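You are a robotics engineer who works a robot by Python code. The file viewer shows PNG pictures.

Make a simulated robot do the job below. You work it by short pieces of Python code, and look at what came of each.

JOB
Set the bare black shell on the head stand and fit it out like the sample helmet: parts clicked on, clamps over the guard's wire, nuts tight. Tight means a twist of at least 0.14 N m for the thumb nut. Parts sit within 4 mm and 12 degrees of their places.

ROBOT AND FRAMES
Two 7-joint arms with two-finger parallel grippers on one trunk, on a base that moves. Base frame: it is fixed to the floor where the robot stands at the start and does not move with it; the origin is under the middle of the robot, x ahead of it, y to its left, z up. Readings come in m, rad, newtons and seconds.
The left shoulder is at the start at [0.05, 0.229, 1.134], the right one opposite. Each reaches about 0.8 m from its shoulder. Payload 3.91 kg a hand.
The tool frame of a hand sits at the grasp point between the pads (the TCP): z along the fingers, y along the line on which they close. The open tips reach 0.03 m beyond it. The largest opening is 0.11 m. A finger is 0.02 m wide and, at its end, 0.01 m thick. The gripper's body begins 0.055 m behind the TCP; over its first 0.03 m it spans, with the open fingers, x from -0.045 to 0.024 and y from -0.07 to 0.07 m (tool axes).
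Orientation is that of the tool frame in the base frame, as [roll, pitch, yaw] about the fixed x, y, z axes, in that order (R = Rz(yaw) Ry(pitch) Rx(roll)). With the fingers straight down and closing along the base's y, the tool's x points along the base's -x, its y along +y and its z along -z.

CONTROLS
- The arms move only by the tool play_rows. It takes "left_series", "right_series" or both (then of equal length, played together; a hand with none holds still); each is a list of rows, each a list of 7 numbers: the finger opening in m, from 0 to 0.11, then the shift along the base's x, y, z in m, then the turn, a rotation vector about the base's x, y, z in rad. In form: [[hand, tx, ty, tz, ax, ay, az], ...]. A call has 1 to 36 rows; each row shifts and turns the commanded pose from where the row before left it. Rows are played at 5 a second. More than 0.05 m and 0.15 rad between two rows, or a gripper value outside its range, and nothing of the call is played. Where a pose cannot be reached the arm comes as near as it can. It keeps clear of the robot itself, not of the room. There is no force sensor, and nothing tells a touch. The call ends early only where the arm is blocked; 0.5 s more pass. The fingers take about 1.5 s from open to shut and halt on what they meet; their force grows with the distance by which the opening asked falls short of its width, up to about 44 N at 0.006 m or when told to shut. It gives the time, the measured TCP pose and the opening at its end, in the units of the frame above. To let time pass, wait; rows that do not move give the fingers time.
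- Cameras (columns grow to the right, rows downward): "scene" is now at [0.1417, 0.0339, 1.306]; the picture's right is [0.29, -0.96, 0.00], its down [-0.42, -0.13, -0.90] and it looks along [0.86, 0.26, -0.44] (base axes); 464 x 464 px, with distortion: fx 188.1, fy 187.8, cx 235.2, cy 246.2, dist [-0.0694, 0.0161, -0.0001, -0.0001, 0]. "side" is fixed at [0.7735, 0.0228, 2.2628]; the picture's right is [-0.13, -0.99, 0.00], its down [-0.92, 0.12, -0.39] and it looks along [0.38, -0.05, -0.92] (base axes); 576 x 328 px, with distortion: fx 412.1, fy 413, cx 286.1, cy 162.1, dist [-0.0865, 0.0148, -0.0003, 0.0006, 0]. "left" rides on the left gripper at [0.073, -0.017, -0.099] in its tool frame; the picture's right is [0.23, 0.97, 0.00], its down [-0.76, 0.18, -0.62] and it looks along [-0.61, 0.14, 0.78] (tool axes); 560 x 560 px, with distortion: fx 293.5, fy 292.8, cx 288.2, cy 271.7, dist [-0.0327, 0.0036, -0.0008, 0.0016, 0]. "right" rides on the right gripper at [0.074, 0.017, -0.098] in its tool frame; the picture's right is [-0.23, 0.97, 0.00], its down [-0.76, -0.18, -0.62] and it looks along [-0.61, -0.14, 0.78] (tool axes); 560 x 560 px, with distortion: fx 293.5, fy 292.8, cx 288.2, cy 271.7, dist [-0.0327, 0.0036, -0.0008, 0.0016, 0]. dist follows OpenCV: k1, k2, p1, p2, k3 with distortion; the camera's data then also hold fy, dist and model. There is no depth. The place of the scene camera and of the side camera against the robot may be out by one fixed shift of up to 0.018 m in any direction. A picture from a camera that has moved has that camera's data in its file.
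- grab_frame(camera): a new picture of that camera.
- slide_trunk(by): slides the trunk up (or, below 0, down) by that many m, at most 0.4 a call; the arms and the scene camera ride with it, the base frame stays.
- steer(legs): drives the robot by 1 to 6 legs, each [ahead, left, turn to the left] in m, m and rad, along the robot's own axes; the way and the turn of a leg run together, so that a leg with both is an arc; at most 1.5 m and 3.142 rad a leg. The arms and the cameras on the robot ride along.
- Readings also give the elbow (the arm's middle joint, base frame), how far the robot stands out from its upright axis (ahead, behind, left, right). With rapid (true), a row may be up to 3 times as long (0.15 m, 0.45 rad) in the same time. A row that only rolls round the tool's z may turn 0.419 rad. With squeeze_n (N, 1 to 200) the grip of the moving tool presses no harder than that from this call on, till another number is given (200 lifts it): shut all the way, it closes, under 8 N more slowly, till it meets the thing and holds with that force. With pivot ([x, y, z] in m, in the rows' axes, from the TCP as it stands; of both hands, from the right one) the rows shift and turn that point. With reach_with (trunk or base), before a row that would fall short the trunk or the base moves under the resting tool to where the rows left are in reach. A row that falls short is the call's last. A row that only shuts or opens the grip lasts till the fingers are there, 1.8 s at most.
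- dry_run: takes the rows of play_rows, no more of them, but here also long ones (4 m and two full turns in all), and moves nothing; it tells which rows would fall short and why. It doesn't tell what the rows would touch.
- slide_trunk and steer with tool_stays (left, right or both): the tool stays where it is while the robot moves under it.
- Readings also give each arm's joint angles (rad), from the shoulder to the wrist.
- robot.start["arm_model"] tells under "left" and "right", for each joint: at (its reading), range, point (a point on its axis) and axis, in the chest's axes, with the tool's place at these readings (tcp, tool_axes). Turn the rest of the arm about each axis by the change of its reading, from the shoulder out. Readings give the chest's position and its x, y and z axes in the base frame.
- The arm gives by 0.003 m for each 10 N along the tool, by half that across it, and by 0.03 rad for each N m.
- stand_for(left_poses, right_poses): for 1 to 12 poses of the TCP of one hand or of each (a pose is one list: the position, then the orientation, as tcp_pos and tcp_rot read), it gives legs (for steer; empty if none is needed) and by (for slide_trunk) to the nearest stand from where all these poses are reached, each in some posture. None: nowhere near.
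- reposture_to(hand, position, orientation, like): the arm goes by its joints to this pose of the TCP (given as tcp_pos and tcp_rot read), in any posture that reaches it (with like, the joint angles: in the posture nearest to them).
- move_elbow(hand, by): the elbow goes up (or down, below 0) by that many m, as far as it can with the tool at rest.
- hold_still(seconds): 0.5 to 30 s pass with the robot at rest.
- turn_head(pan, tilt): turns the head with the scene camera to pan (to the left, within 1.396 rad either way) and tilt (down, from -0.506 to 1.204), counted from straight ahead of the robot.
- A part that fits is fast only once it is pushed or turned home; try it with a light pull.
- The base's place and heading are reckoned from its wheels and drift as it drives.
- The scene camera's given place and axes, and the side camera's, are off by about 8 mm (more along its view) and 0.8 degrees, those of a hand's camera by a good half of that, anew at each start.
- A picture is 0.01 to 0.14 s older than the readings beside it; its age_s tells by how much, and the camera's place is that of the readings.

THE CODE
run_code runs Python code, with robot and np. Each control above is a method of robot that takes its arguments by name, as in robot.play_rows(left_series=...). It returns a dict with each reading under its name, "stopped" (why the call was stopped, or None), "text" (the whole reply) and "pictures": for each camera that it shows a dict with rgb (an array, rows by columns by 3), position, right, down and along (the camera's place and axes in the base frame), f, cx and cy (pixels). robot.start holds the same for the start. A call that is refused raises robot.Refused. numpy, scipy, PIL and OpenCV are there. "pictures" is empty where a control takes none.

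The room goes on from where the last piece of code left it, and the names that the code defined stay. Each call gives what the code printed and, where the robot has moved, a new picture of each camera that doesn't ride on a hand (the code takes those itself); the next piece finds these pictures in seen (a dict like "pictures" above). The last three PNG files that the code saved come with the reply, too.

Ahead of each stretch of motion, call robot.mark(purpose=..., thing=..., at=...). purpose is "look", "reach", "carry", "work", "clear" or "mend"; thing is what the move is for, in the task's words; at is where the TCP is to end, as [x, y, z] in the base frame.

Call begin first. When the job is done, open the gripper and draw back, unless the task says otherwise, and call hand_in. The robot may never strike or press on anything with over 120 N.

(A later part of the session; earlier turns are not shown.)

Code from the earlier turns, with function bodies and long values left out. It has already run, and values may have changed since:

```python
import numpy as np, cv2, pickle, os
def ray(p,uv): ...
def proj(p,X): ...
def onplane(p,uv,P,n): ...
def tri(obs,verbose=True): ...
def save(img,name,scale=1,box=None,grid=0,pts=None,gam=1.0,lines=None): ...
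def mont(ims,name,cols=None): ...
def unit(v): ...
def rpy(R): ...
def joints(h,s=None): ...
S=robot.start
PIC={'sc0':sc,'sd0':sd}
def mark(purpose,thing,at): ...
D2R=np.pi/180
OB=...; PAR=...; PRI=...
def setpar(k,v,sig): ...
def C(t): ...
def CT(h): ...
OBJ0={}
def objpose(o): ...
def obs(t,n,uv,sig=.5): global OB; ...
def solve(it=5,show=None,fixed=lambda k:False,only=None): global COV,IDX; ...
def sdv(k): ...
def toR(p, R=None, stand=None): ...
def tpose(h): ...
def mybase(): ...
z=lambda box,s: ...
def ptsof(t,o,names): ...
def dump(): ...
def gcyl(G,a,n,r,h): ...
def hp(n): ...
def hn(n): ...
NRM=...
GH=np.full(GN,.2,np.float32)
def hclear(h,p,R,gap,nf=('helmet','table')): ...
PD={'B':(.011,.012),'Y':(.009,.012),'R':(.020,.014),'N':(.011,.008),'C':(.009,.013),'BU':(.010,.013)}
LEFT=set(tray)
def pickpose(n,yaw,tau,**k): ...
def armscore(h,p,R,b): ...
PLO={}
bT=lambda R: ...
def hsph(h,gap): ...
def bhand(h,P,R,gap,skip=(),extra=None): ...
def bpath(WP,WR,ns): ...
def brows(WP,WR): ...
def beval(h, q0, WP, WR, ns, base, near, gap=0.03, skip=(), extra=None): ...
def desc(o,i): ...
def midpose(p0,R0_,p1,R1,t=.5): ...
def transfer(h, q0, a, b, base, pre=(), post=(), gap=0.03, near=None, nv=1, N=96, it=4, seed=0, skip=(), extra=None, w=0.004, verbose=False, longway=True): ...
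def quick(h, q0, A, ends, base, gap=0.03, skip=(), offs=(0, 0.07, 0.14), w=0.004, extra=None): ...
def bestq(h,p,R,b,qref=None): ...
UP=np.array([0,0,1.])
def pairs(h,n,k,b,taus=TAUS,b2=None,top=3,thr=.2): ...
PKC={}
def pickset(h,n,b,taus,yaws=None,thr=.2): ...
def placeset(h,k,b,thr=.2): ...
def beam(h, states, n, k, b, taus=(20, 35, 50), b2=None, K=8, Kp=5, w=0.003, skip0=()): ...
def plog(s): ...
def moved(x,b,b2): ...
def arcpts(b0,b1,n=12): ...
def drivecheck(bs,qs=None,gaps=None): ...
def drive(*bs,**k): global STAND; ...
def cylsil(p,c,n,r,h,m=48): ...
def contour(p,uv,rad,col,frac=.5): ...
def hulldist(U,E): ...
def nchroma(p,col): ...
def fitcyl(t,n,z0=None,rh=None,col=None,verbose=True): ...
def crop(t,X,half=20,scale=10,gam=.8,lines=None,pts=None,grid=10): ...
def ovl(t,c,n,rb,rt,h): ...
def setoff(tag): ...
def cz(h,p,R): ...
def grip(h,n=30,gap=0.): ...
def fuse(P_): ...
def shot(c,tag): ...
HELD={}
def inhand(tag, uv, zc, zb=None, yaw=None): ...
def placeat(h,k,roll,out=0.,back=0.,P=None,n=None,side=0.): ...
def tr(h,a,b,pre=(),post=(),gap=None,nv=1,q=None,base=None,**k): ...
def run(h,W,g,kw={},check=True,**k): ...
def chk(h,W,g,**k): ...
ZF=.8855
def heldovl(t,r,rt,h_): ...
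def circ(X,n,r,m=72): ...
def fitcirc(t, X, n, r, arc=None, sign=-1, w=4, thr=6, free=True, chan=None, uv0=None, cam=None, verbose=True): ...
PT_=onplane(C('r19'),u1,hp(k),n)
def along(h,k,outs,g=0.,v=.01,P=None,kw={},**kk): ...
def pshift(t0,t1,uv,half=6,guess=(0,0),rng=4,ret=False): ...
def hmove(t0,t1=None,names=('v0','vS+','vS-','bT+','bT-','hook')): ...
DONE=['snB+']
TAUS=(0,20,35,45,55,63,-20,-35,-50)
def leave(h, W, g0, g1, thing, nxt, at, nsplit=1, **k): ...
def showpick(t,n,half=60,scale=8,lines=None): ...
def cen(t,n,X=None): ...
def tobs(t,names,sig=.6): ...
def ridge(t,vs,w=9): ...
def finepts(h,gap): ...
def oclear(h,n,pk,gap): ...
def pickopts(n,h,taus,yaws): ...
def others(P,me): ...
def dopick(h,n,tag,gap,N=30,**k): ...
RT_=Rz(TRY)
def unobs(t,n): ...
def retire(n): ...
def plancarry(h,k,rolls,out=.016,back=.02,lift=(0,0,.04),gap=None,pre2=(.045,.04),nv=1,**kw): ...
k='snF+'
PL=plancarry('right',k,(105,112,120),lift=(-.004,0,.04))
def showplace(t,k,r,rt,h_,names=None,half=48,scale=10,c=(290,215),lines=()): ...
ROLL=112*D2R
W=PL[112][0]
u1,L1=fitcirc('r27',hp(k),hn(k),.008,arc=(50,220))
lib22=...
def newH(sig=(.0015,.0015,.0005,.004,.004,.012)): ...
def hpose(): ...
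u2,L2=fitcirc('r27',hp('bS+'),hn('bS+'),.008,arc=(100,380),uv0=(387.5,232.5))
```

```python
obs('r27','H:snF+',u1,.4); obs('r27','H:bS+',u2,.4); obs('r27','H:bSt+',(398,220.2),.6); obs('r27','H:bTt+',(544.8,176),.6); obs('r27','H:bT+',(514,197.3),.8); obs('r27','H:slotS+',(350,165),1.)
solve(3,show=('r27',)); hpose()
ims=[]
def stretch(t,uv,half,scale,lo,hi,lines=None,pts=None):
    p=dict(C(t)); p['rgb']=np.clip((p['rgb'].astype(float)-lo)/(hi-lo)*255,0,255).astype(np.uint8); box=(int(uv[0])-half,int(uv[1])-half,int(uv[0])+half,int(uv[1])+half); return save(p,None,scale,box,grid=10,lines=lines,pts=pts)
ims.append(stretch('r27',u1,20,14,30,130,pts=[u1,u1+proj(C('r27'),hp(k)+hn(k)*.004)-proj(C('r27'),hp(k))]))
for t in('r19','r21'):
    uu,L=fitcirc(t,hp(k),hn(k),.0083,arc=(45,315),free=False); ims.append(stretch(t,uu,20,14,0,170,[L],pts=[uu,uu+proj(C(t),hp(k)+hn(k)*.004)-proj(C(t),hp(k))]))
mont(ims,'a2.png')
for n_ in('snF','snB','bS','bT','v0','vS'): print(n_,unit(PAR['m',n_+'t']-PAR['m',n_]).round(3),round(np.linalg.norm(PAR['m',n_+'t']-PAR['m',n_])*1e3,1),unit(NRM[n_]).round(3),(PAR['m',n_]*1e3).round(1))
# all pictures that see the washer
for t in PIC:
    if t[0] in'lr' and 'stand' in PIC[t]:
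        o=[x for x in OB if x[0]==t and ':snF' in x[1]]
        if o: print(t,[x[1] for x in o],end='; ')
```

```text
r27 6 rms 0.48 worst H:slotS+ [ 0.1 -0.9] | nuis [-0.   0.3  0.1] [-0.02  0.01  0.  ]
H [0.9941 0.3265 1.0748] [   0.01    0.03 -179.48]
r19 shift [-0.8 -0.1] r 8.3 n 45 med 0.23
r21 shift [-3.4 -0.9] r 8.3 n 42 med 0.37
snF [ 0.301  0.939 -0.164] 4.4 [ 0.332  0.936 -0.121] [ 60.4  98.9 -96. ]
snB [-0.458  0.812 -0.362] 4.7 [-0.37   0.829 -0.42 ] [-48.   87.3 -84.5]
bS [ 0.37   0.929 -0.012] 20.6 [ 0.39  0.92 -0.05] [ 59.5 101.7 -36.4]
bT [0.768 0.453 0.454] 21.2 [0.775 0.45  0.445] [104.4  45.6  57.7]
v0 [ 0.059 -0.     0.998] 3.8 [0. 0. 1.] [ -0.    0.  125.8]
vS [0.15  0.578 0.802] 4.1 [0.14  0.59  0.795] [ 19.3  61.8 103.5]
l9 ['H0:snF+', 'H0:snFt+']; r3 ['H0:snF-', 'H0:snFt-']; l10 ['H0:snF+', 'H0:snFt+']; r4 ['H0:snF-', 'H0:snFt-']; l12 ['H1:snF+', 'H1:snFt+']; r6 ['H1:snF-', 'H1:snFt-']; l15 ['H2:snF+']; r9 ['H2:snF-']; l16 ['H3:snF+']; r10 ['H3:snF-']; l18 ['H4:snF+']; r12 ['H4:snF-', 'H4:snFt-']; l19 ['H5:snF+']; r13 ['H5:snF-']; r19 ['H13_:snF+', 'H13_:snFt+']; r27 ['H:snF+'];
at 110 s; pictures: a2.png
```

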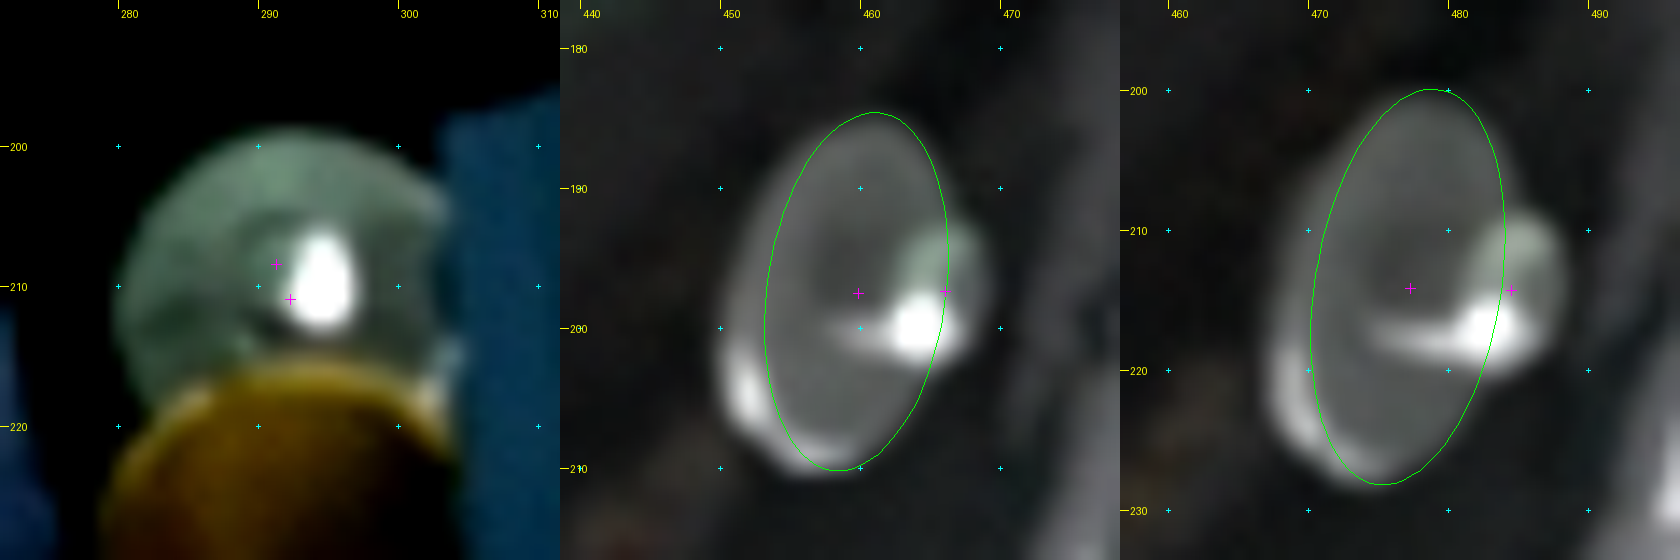

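```python
def aim(tag,k,uv,dn=0.):
    global PT_
    setoff(tag); PT_=onplane(C(tag),uv,hp(k)+hn(k)*dn,hn(k))-hn(k)*dn; print('aim vs model mm',((PT_-hp(k))*1e3).round(1))
NT={'l':30,'r':28}
def nshot(h):
    t='%s%d'%(h[0],NT[h[0]]); NT[h[0]]+=1; shot(h,t); return t
def presspull(h,k,thing,ref,start=.010,deep=-.008,pull=.004,half=7):
    mark('work',thing,toR(placeat(h,k,ROLL)[0]))
    along(h,k,[start,.002,deep],blend=.004,v=.008); t1=nshot(h); hmove('sd15')
    along(h,k,[pull],v=.007); t2=nshot(h); hmove('sd15')
    for n in ref:
        uv=proj(C(t1),hp(n)); print(n,'shift press->pull',pshift(t1,t2,uv,half,rng=8).round(1),'if free',(proj(C(t1),hp(n)-hn(k)*(pull+.001))-uv).round(1))
    print('part in picture',pshift(t1,t2,(292,238),8).round(1),t1,t2); return t1,t2
aim('r27',k,u1)
t1,t2=presspull('right',k,'yellow snap cap',['bS+','bTt+'])
showplace(t2,k,.0085,.007,.01,c=(290,225))
```

```text
offset cmd-true mm [ 1.2  1.2 -1.1] deg [ 0.24  0.28 -0.43]
aim vs model mm [-0.1  0.  -0.1]
right at [0.9459 0.1847 0.9812] meas-cmd mm [-3.1 -7.5 -0.2] deg [-0.39  0.01  1.05] gap 0.016 q [ 0.87  1.97 -1.51  2.14  0.22  0.85  2.13] elb [ 0.93 -0.2   1.2 ] cz 1.1328
part by reading, mm (ahead,side,out) [ 0.1  0.6 -1.1] tilt 0.6
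shell moved mm:  v0(0.2,0.2) vS+(-0.3,0.2) vS-(0.4,0.6) bT+(-0.6,1.2) bT-(0.4,1.5) hook(0.4,2.0)
right at [0.9456 0.1825 0.982 ] meas-cmd mm [0.8 1.5 2.1] deg [0.12 0.11 0.13] gap 0.0159 q [ 0.88  1.99 -1.54  2.15  0.24  0.85  2.09] elb [ 0.92 -0.2   1.2 ] cz 1.1322
part by reading, mm (ahead,side,out) [-1.3 -0.3  0.6] tilt 0.4
shell moved mm:  v0(0.0,-0.1) vS+(-0.3,-0.1) vS-(-0.0,-0.0) bT+(-0.9,0.3) bT-(0.3,0.0) hook(-0.1,0.9)
bS+ shift press->pull [ 0.2 -0.7] if free [-1.9  2.1]
bTt+ shift press->pull [-7.8 -2.8] if free [-5.9  3.5]
part in picture [-0.  0.] r28 r29
at 112 s; pictures: scene, side, a1.png
```

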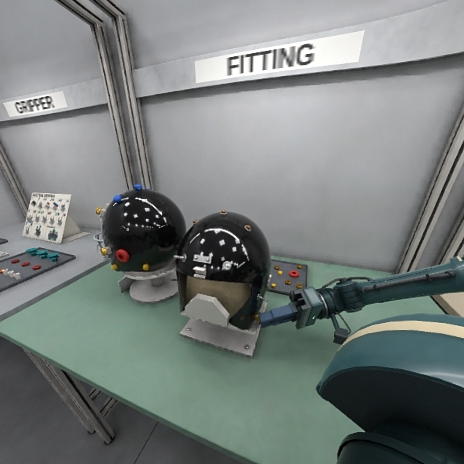

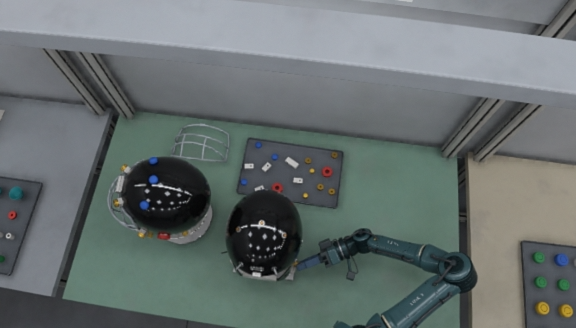

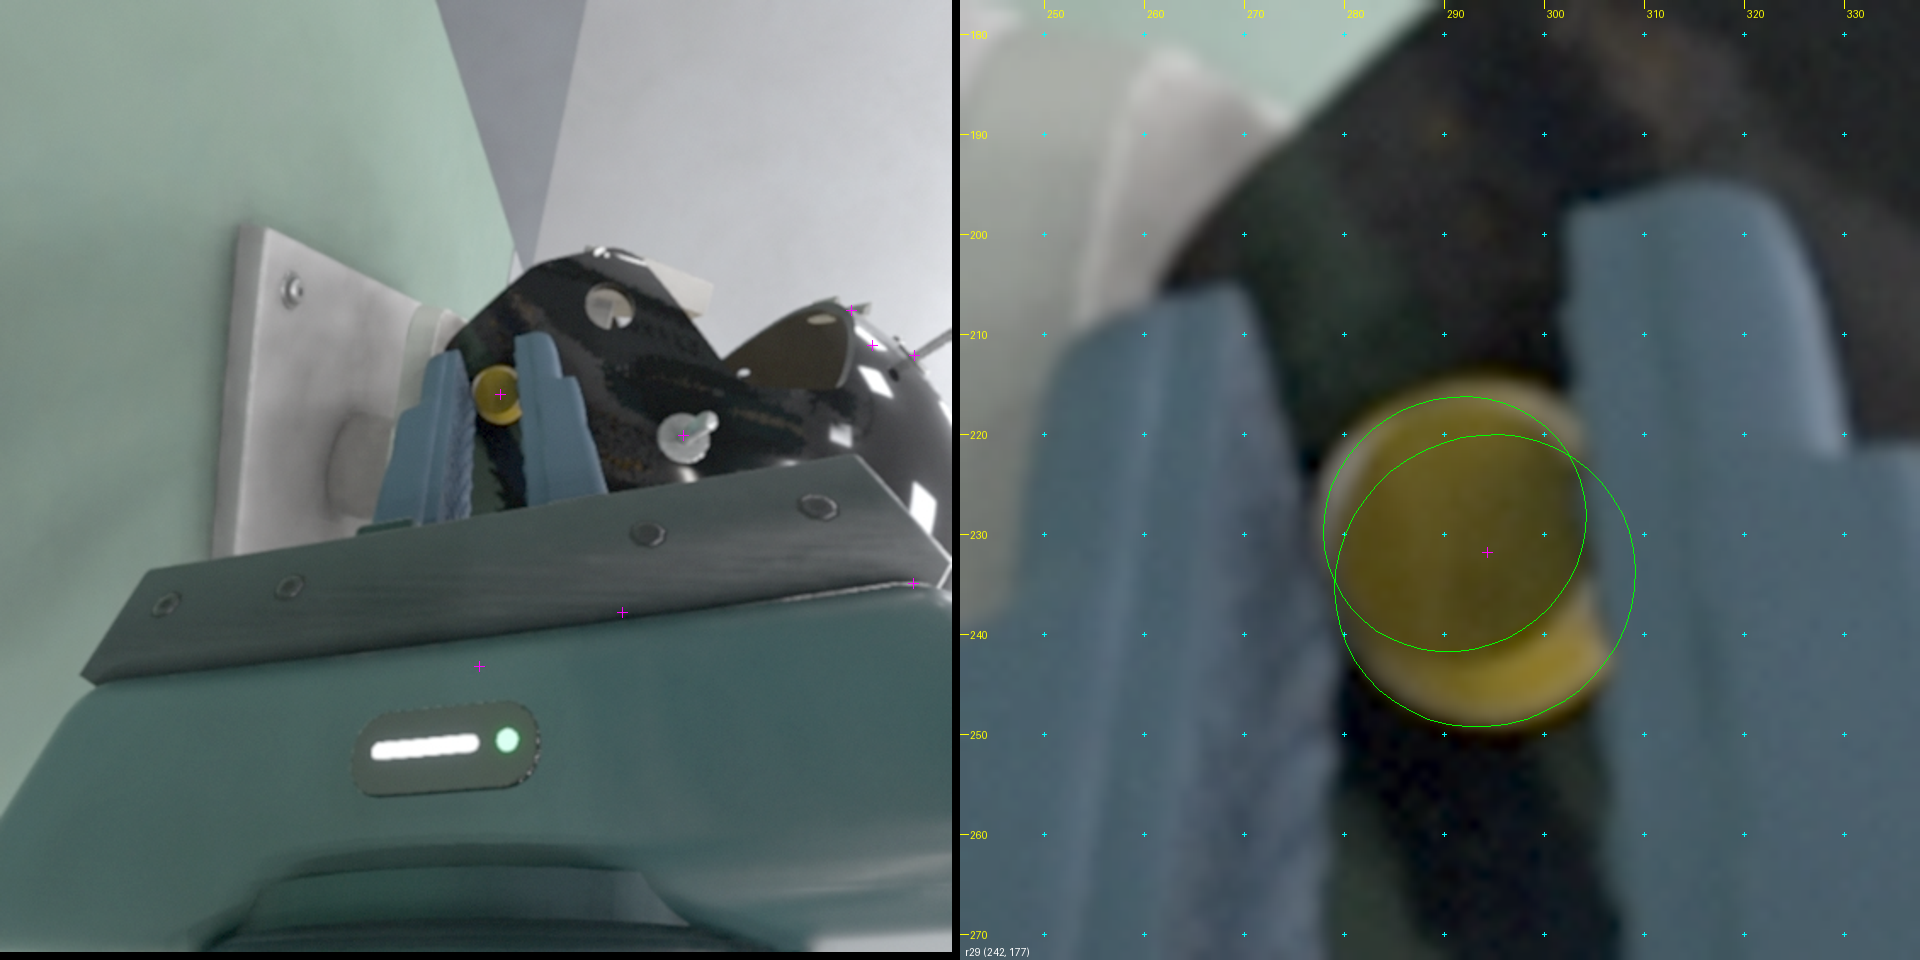

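```python
DONE.append('snF+'); gcyl(GH,hp('snF+'),hn('snF+'),.0085,.011); PLO.clear(); PKC.clear(); dump()
ims=[save(PIC[t],None,8,(0,20,125,110),gam=.7).rotate(180) for t in('r19','r20')]
ims+=[crop('r16',PAR['p','R1'],30,12),crop('r16',PAR['p','R2'],30,12)]
mont(ims,'a3.png',2)
```

```text
at 112 s; pictures: a3.png
```

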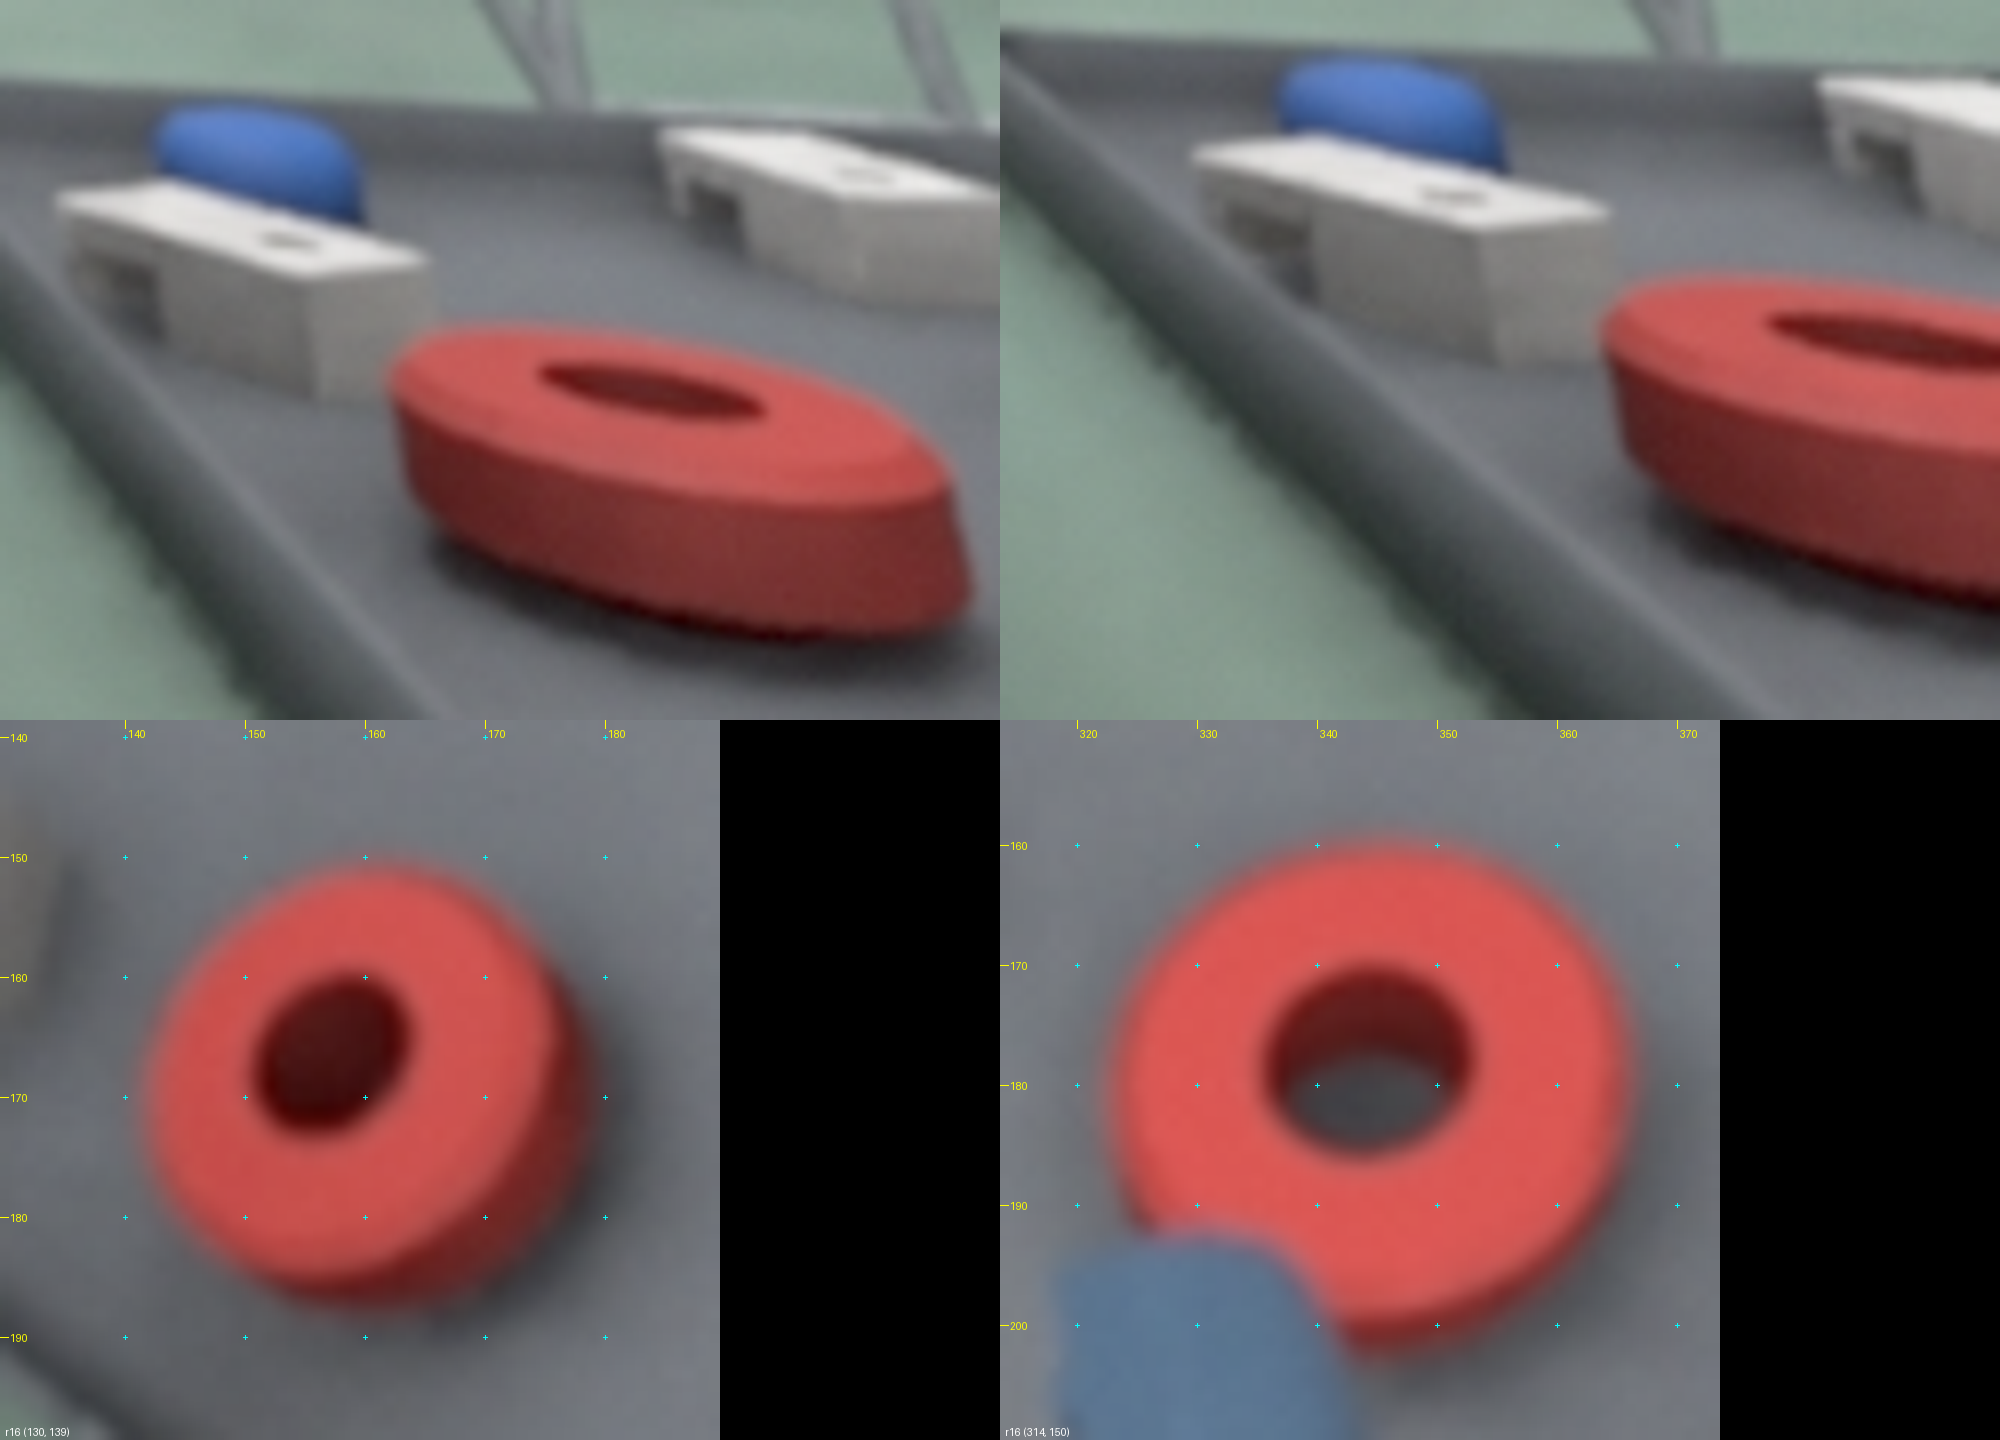

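```python
f19=lambda x,y:z((0,20),8)(999-x,719-y); f20=lambda x,y:z((0,20),8)(1999-x,719-y)
X,e=tri([(C('r16'),(157.2,166.3)),(C('r19'),f19(652,391))]); print('R1 top',X,e,PAR['p','R1'])
c=np.r_[X[:2],ZF]
def ringL(t,c,n,cam=None): 
    p=cam or C(t); return [proj(p,circ(c+n*zz,n,r))[list(range(72))+[0]] for zz,r in RPROF]
RPROF=[(.0035,.019),(X[2]-ZF-.0015,.019),(X[2]-ZF,.007)]
ims=[crop('r19',X,42,9,.7,ringL('r19',c,UP)).rotate(180),crop('r16',X,30,12,.8,ringL('r16',c,UP))]
mont(ims,'a2.png')
PD['R']=(.019,.0145); PD['C']=(.009,.0145)
for tau in(35,45,55):
    print(tau,[(y,float(round(oclear('right','R1',pickpose('R1',y*D2R,tau*D2R,h0=.004),.046)*1e3,1)),float(round(min(hclear('right',*pickpose('R1',y*D2R,tau*D2R,h0=.004),.046).values())*1e3))) for y in(45,60,70,80,90,100,110,120)])
```

```text
R1 top [1.2016 0.3231 0.8974] [0.2 0.2] [1.2014 0.3209 0.8936]
35 [(45, 5.3, -17.0), (60, 2.6, 8.0), (70, 1.5, 14.0), (80, 1.5, 23.0), (90, 1.9, 30.0), (100, 1.2, 30.0), (110, 1.5, 30.0), (120, 1.9, 30.0)]
45 [(45, 4.0, -14.0), (60, 2.1, 0.0), (70, 1.5, 7.0), (80, 1.4, 18.0), (90, 2.0, 30.0), (100, 1.5, 30.0), (110, 2.1, 30.0), (120, 2.8, 30.0)]
55 [(45, 3.3, -13.0), (60, 1.9, -2.0), (70, 1.0, -2.0), (80, 1.1, 16.0), (90, 2.0, 30.0), (100, 1.5, 30.0), (110, 2.1, 30.0), (120, 3.5, 30.0)]
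at 112 s; pictures: a2.png
```

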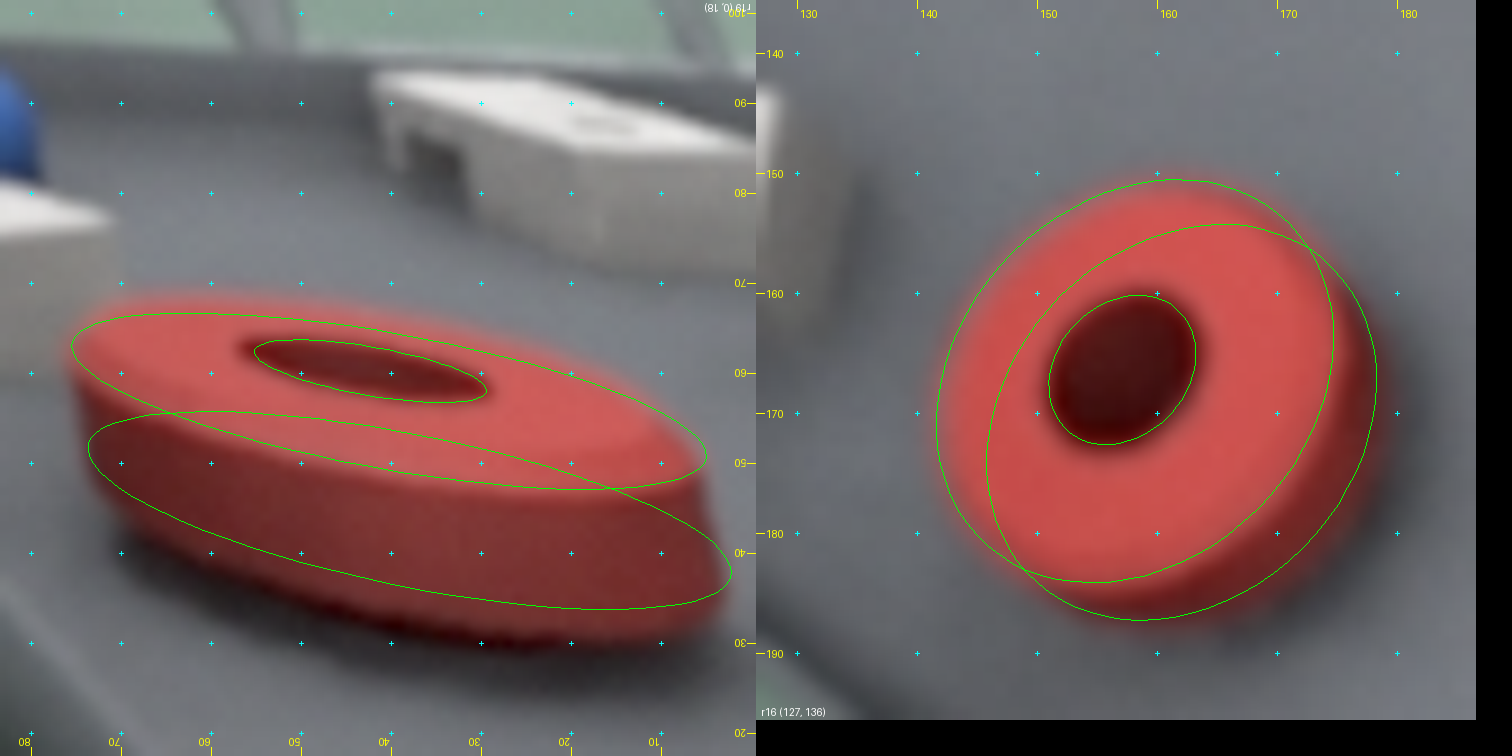

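```python
ZF=.885; PD['R']=(.0185,.013); PD['C']=(.009,.0135); PKC.clear(); PLO.clear()
a=tpose('right'); bR=mybase()
def s_now(h,ret): a=tpose(h); return [dict(q=joints(h),A=[a,(a[0]+ret,a[1])],f=0,log=[])]
ret=hn('snF+')*.02-a[1][:,2]*.015
s2=beam('right',s_now('right',ret),'R1','ear+',bR,taus=(35,45,55,63),Kp=14,K=12)
for s in s2[:8]: plog(s)
print([(x[0],round(np.degrees(x[1]))) for x in pickset('right','R1',bR,(35,45,55,63))])
```

```text
f -0.50
   R1 ear+ 55 105 150 
       m 0.69 arm 3.79 self 8.61 body 2.18 fing 1.83 err 1.49 rows 33 q [ 1.04  1.29 -1.23  1.05 -0.63  1.03 -1.45] 
       m 1.51 arm 4.90 self 8.48 body 2.68 fing 2.11 err 1.49 rows 29 q [ 0.97  2.01 -1.1   2.01 -0.46  1.04  2.43]
f -0.64
   R1 ear+ 35 90 150 
       m 0.54 arm 2.85 self 8.61 body 1.03 fing 0.60 err 1.49 rows 31 q [ 1.06  1.3  -1.09  1.3  -1.32  1.02 -0.68] 
       m 1.13 arm 2.89 self 8.07 body 1.63 fing 1.83 err 1.49 rows 28 q [ 0.92  2.14 -1.32  2.12  0.06  0.8   1.85]
[(35, 60), (35, 90), (45, 90), (45, 120), (55, 105), (55, 120)]
at 112 s; pictures: none, as the robot has not moved
```

```python
Y5=np.arange(0,360,7.5)*D2R
def pickset(h,n,b,taus,yaws=None,thr=.2):
    key=(h,n,tuple(np.round(b,3)),taus,len(LEFT))
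    if key not in PKC: PKC[key]=[(t,y,p,R) for t,y,p,R,c in pickopts(n,h,taus,Y5) if armscore(h,p,R,b)>thr]
    return PKC[key]
PKC.clear()
s2=beam('right',s_now('right',ret),'R1','ear+',bR,taus=TAUS,Kp=30,K=12,w=.006)
for s in s2[:8]: plog(s)
print([(x[0],round(np.degrees(x[1]))) for x in pickset('right','R1',bR,TAUS)])
print([(x[0],round(np.degrees(x[1]))) for x in placeset('right','ear+',bR)])
```

```text
f -0.17
   R1 ear+ -50 300 270 
       m 1.18 arm 3.79 self 8.30 body 2.67 fing 1.71 err 1.47 rows 12 q [ 1.1   1.08 -1.04  0.71 -0.92  1.44  1.56] 
       m 1.12 arm 3.05 self 8.39 body 2.42 fing 1.53 err 1.49 rows 17 q [ 0.59  1.7  -1.11  1.6   0.22  1.58 -0.66]
f -0.17
   R1 ear+ -35 270 255 
       m 1.18 arm 2.85 self 8.61 body 1.68 fing 1.44 err 1.48 rows 11 q [ 0.78  1.23 -0.68  1.3  -1.48  1.13  2.48] 
       m 1.56 arm 1.57 self 8.82 body 1.68 fing 1.43 err 1.16 rows 17 q [ 1.18  1.77 -1.8   1.75  0.43  1.43 -0.59]
f -0.18
   R1 ear+ -50 262 270 
       m 1.18 arm 3.25 self 8.61 body 1.77 fing 1.42 err 1.47 rows 11 q [ 0.64  1.41 -0.8   1.45 -1.15  0.64  2.43] 
       m 1.17 arm 2.75 self 9.20 body 1.69 fing 1.49 err 1.20 rows 19 q [ 0.95  1.68 -1.43  1.6   0.18  1.57 -0.61]
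f -0.31
   R1 ear+ -20 270 285 
       m 1.18 arm 1.87 self 8.25 body 1.08 fing 1.42 err 1.46 rows 12 q [ 0.91  1.05 -0.61  1.19 -1.81  1.48  2.56] 
       m 0.90 arm 1.96 self 7.72 body 0.88 fing 1.45 err 0.93 rows 19 q [ 2.07  2.21 -2.2   2.01 -0.22  0.98 -0.43]
f -0.68
   R1 ear+ 45 82 150 
       m 0.67 arm 2.95 self 8.61 body 1.54 fing 1.79 err 1.46 rows 31 q [ 0.96  1.41 -1.12  1.43 -1.21  0.71 -0.62] 
       m 1.27 arm 2.95 self 8.23 body 1.39 fing 1.93 err 1.49 rows 27 q [ 0.95  2.09 -1.21  2.07 -0.23  0.89  2.17]
f -0.69
   R1 ear+ 55 105 135 
       m 0.69 arm 3.79 self 8.61 body 2.22 fing 1.95 err 1.47 rows 33 q [ 1.05  1.29 -1.23  1.05 -0.63  1.03 -1.45] 
       m 1.52 arm 4.90 self 8.89 body 2.65 fing 2.04 err 1.49 rows 30 q [ 1.18  1.88 -1.3   1.86 -0.39  1.25  2.51]
f -0.92
   R1 ear+ 35 82 165 
       m 0.67 arm 2.32 self 8.61 body 0.68 fing 0.57 err 1.46 rows 31 q [ 1.01  1.32 -1.06  1.38 -1.43  0.96 -0.47] 
       m 0.85 arm 2.36 self 7.69 body 1.18 fing 2.78 err 1.49 rows 26 q [ 0.92  2.22 -1.31  2.23  0.04  0.62  1.66]
f -1.17
   R1 ear+ -20 330 225 
       m 0.40 arm 0.94 self 7.56 body 2.48 fing 0.47 err 1.48 rows 16 q [ 1.33  0.84 -1.03  0.56 -1.63  1.73  1.27] 
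       m 0.61 arm 0.66 self 7.60 body 0.95 fing 1.29 err 1.32 rows 15 q [ 0.86  1.83 -1.7   1.96  0.82  1.35 -0.45]
[(20, 68), (20, 75), (20, 82), (20, 90), (20, 135), (20, 142), (20, 150), (35, 60), (35, 68), (35, 82), (35, 90), (35, 128), (45, 82), (45, 90), (45, 120), (55, 105), (55, 112), (55, 120), (-20, 248), (-20, 255), (-20, 262), (-20, 270), (-20, 315), (-20, 322), (-20, 330), (-35, 248), (-35, 262), (-35, 270), (-35, 308), (-50, 262), (-50, 270), (-50, 278), (-50, 285), (-50, 292), (-50, 300)]
[(0, 0), (0, 15), (0, 30), (0, 45), (0, 60), (0, 75), (0, 90), (0, 105), (0, 120), (0, 135), (0, 150), (0, 165), (0, 180), (0, 195), (0, 210), (0, 225), (0, 240), (0, 255), (0, 270), (0, 285), (0, 300), (0, 315), (0, 330), (0, 345), (20, 45), (20, 60), (20, 75), (20, 90), (20, 105), (20, 120), (20, 135), (20, 150), (20, 165), (20, 180), (20, 315), (35, 60), (35, 75), (35, 90), (35, 105), (35, 120), (35, 135), (35, 150), (35, 165), (45, 75), (45, 90), (45, 105), (45, 120), (45, 135), (45, 150), (45, 165), (55, 75), (55, 90), (55, 105), (55, 120), (55, 135), (55, 150), (55, 165), (63, 90), (63, 105), (63, 120), (63, 135), (63, 150), (63, 165), (63, 180), (-20, 0), (-20, 135), (-20, 225), (-20, 240), (-20, 255), (-20, 270), (-20, 285), (-20, 300), (-20, 315), (-20, 330), (-20, 345), (-35, 240), (-35, 255), (-35, 270), (-35, 285), (-35, 300), (-35, 315), (-35, 330), (-35, 345), (-50, 255), (-50, 270), (-50, 285), (-50, 300), (-50, 315), (-50, 330), (-50, 345), (-65, 0), (-65, 270), (-65, 285), (-65, 300), (-65, 315), (-65, 330), (-65, 345), (-80, 300)]
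at 112 s; pictures: none, as the robot has not moved
```

```python
TAU=-35*D2R; YAW=270*D2R; pk=pickpose('R1',YAW,TAU,h0=.003); print(oclear('right','R1',pk,.044),hclear('right',*pk,.044))
a=tpose('right'); W,qe,s=tr('right',a,(pk[0]+UP*.025,pk[1]),pre=[(a[0]+ret,a[1])],gap=.035); chk('right',W,.035)
if s>.7:
    leave('right',W,.025,.044,'yellow snap cap','red ear ring',pk[0]); t=nshot('right'); print(t); shot('side','sd15')
    RPROF=[(.001,.019),(.011,.019),(.0125,.0075)]
    p=C(t); rimL=[proj(p,[RT_@[x,y,.896] for y in np.linspace(.3,.48,20)]) for x in(1.153,1.156)]
    showpick(t,'R1',80,6,lines=ringL(t,np.r_[PAR['p','R1'][:2],ZF],UP)+rimL)
```

```text
0.0028239406081823626 {'table': np.float64(0.02900000000000001), 'wall': np.float64(0.1776187285712605), 'post': np.float64(0.46508015308664047), 'sample': np.float64(0.15500000298023225), 'helmet': np.float64(0.03238251805305481)}
1.00 m 1.16 arm 2.89 self 8.61 body 2.76 fing 1.58 err 1.49 rows 10 q [ 0.91  1.27 -0.8   1.31 -1.43  1.14  2.51]
right 13 rows margin 0.35 (j4) err 0.000 0.00 clear 0.072 self 0.140 hand 0.002 helmet row 0 q [ 0.93  1.28 -0.83  1.31 -1.42  1.14  2.5 ]
right at [1.21   0.2896 0.9421] meas-cmd mm [ 0.  -1.3 -1.2] deg [-0.44  0.33 -0.15] gap 0.044 q [ 0.96  1.27 -0.87  1.29 -1.42  1.14  2.5 ] elb [ 1.02 -0.05  1.09] cz 1.1319
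r30
at 116 s; pictures: scene, side, a1.png
```

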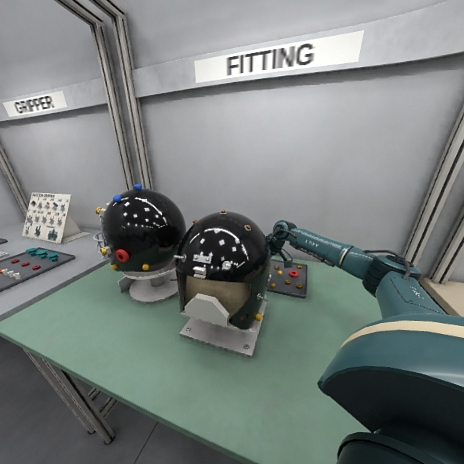

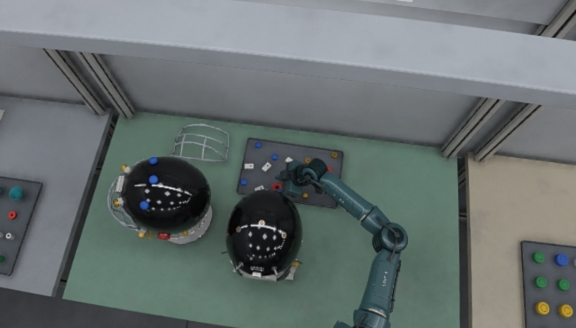

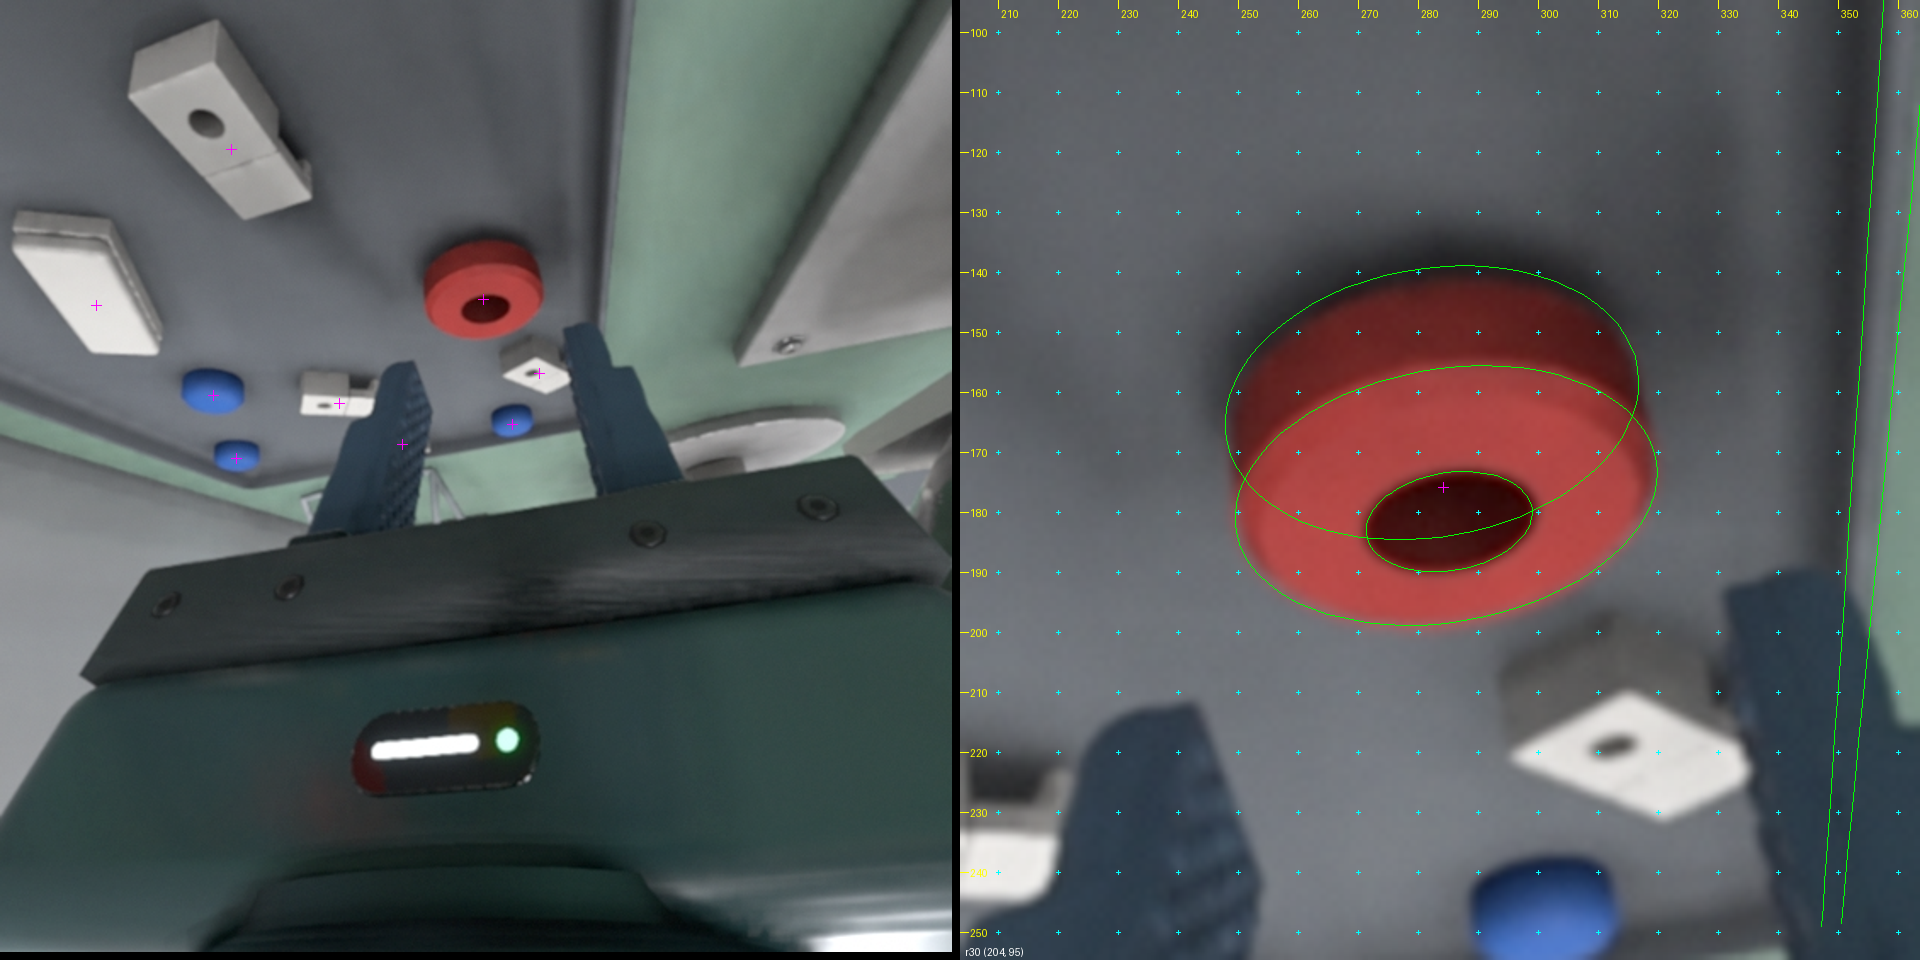

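```python
RPROF=[(.0025,.019),(.011,.019),(.0125,.0075)]
setpar(('p','R1t'),[1.2016,.3231,.8974],.02); uh,Lh=fitcirc('r30',PAR['p','R1t'],UP,.0075,sign=1,chan='red',w=5)
obs('r30','R1t',uh,.3); obs('r16','R1t',(157.2,166.3),.4); obs('r19','R1t',f19(652,391),.7)
tobs('r30',['B1','B2','B3'],.8); print(PAR['p','R1t'],sdv(('p','R1t'))*1e3)
retire('R1'); PAR['p','R1']=PAR['p','R1t']-[0,0,.004]; zb=PAR['p','R1t'][2]-.0125; print('floor',zb)
ok=dopick('right','R1','r30',.044,h0=.003); t=nshot('right'); print(t)
showpick(t,'R1',60,8,lines=ringL(t,np.r_[PAR['p','R1'][:2],zb],UP))
```

```text
r30 shift [-0.3 -2.4] r 7.8 n 72 med 0.06
B1 [-0.5 -1.6] B2 [-0.4 -2.6] B3 [-0.2 -1.8] r30 4 rms 0.23 worst B2 [0.  0.4] | nuis [0.2 0.8 0.2] [-0.05  0.02 -0.02]
[1.2015 0.3227 0.8975] [1.0004 1.5749 1.0044]
floor 0.8850125671812717
offset cmd-true mm [-1.2  1.3  0.2] deg [ 0.46 -0.26  0.15]
right at [1.2091 0.2918 0.919 ] meas-cmd mm [ 0.2 -2.2  0.5] deg [-0.39  0.44  0.16] gap 0.044 q [ 0.91  1.26 -0.88  1.28 -1.4   1.08  2.46] elb [ 1.02 -0.05  1.08] cz 1.1319
gap 0.037
r31
at 118 s; pictures: scene, side, a1.png
```

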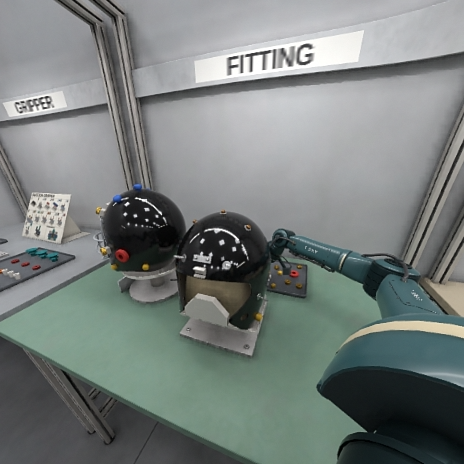

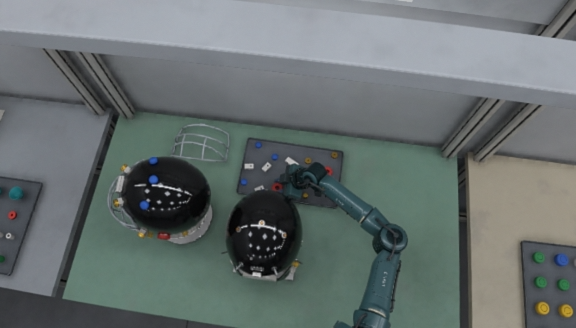

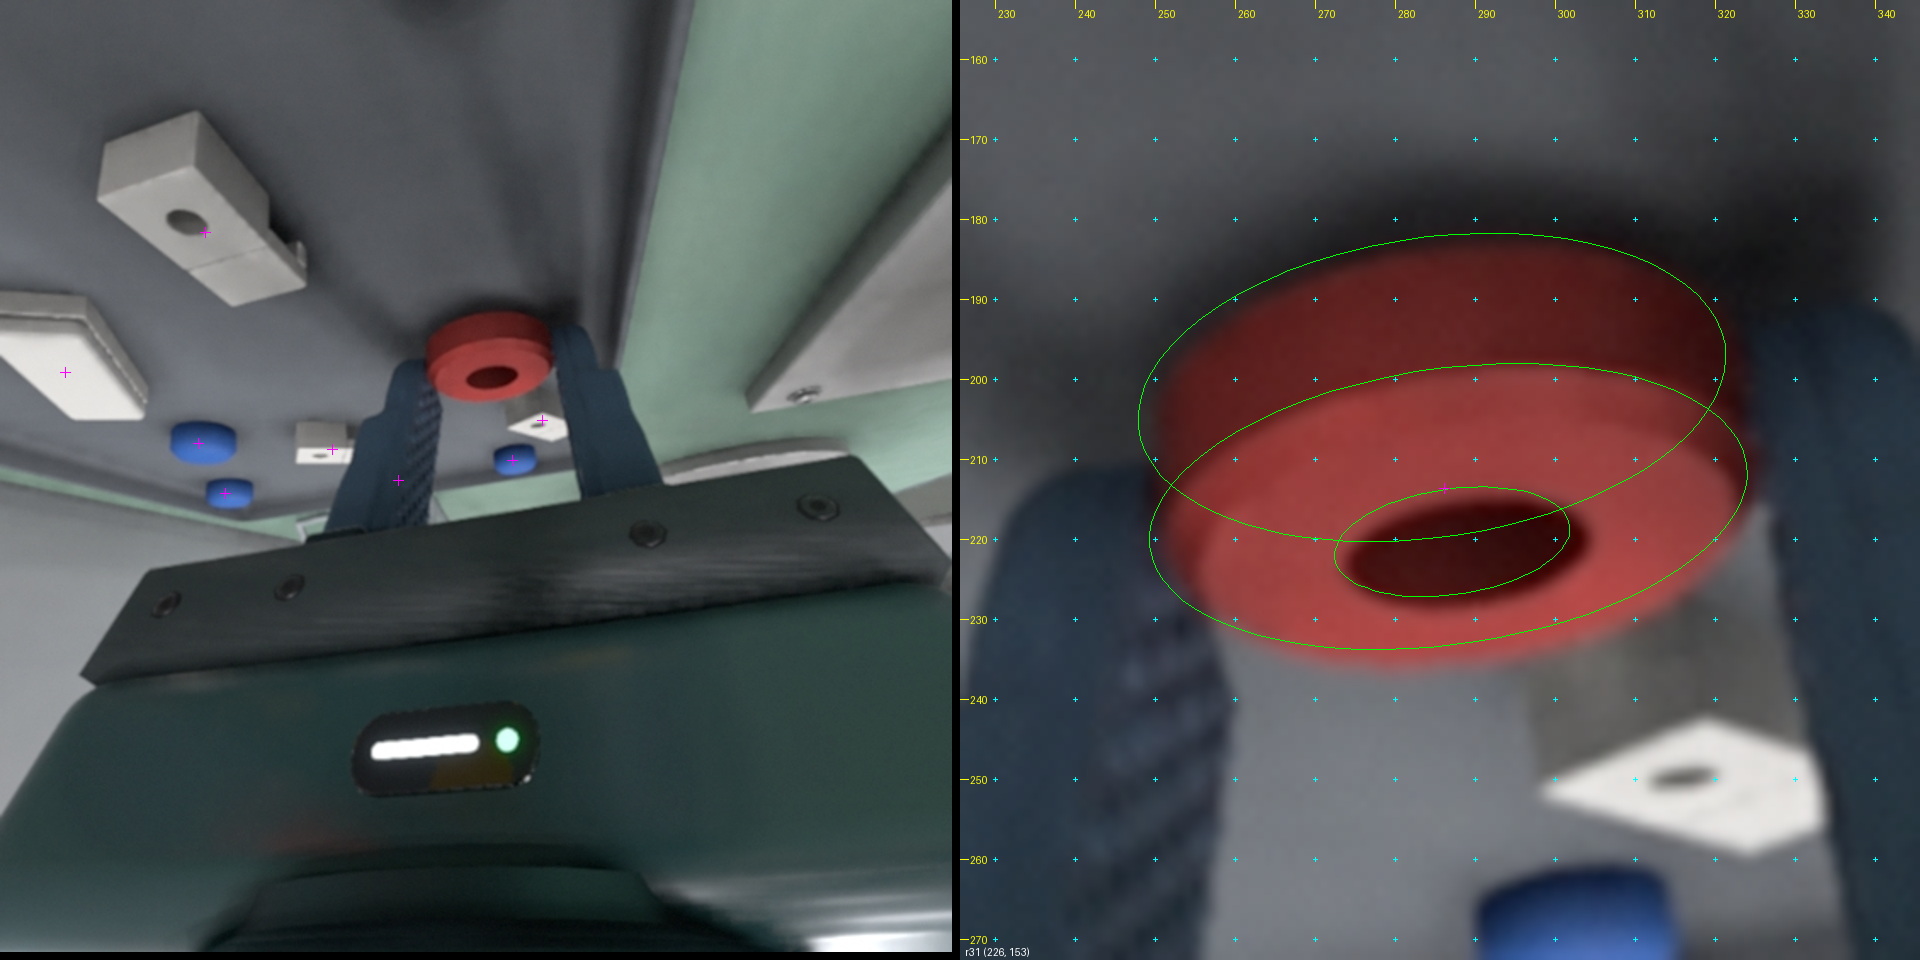

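```python
tobs('r31',['B1','B2','B3'],.6)
uh,Lh=fitcirc('r31',PAR['p','R1t'],UP,.0078,sign=1,chan='red',w=5); obs('r31','R1t',uh,.8); solve(2,show=('r30','r31'))
X=onplane(C('r31'),uh,PAR['p','R1t'],ray(C('r31'),uh)[1]); print(X,PAR['p','R1t'])
inhand('r31',uh,X[2],zb=X[2]-.010)   # origin: underside of the flange
k='ear+'; PL=plancarry('right',k,(250,262,275),out=.022,back=-.0,pre2=(.05,.0),lift=(.004,0,.04))
```

```text
B1 [ 1.8 -0. ] B2 [ 2.6 -0.2] B3 [ 1.2 -0. ] r31 3 rms 0.14 worst B2 [-0.2  0.1] | nuis [-0.7  0.  -0.4] [ 0.   -0.05 -0.  ]
r31 shift [-0.1  1.2] r 7.7 n 72 med 0.04
r30 4 rms 0.14 worst B2 [0.1 0.2] | nuis [0.3 0.9 0.4] [-0.04  0.03 -0.  ]
r31 4 rms 0.26 worst R1t [ 0.  -0.4] | nuis [-0.6 -0.2 -0.5] [-0.   -0.05 -0.02]
[1.2015 0.3224 0.8981] [1.2014 0.3223 0.898 ]
part in tool mm [ 7.8  0.3 31. ] axis [-0.578 -0.006 -0.816]
250 helmet 0.021 1.00 m 1.42 arm 1.12 self 8.88 body 2.15 fing 1.54 err 1.37 rows 17 q [ 1.54  1.82 -2.13  1.74  0.38  1.47 -0.48]
262 helmet 0.021 1.00 m 1.50 arm 2.09 self 8.82 body 2.25 fing 1.47 err 1.40 rows 17 q [ 1.65  1.88 -2.12  1.75  0.22  1.4  -0.51]
275 helmet 0.021 1.00 m 1.66 arm 2.85 self 8.72 body 2.24 fing 1.31 err 1.38 rows 18 q [ 1.7   1.94 -2.05  1.79  0.06  1.32 -0.55]
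at 118 s; pictures: none, as the robot has not moved
```

```python
ROLL=262*D2R; W=PL[262][0]; chk('right',W,0.037)
mark('carry','red ear ring',toR(placeat('right',k,ROLL)[0]))
run('right',W,0.); t=nshot('right'); print(t)
def heldring(t): h=PIC[t]['cam']; c,F=HELD[h]; return ringL(t,c-F[:,2]*.0025,F[:,2],cam=CT(h))
u1,L1=fitcirc(t,hp(k),hn(k),.0179,arc=(-10,190),w=6)
mont([save(PIC[t],None,1.7,gam=.6,pts=ptsof(t,'H',['snB+','snF+','ear+','bS+','bSt+','vS+','bT+'])),crop(t,(285,190),60,8,.6,pts=ptsof(t,'H',[k]),lines=heldring(t)+[L1])],'a1.png')
```

```text
right 20 rows margin 0.39 (j3) err 0.000 0.00 clear 0.054 self 0.142 hand 0.021 table row 0 q [ 1.74  1.9  -2.17  1.75  0.19  1.39 -0.47]
right at [1.0095 0.1508 1.0219] meas-cmd mm [-1.6 -1.8 -0.5] deg [-0.11 -0.13 -0.14] gap 0.037 q [ 1.76  1.9  -2.19  1.75  0.18  1.39 -0.47] elb [ 0.93 -0.2   1.11] cz 1.1319
r32
r32 shift [-1.7 -0.1] r 18.8 n 38 med 0.29
at 122 s; pictures: scene, side, a1.png
```

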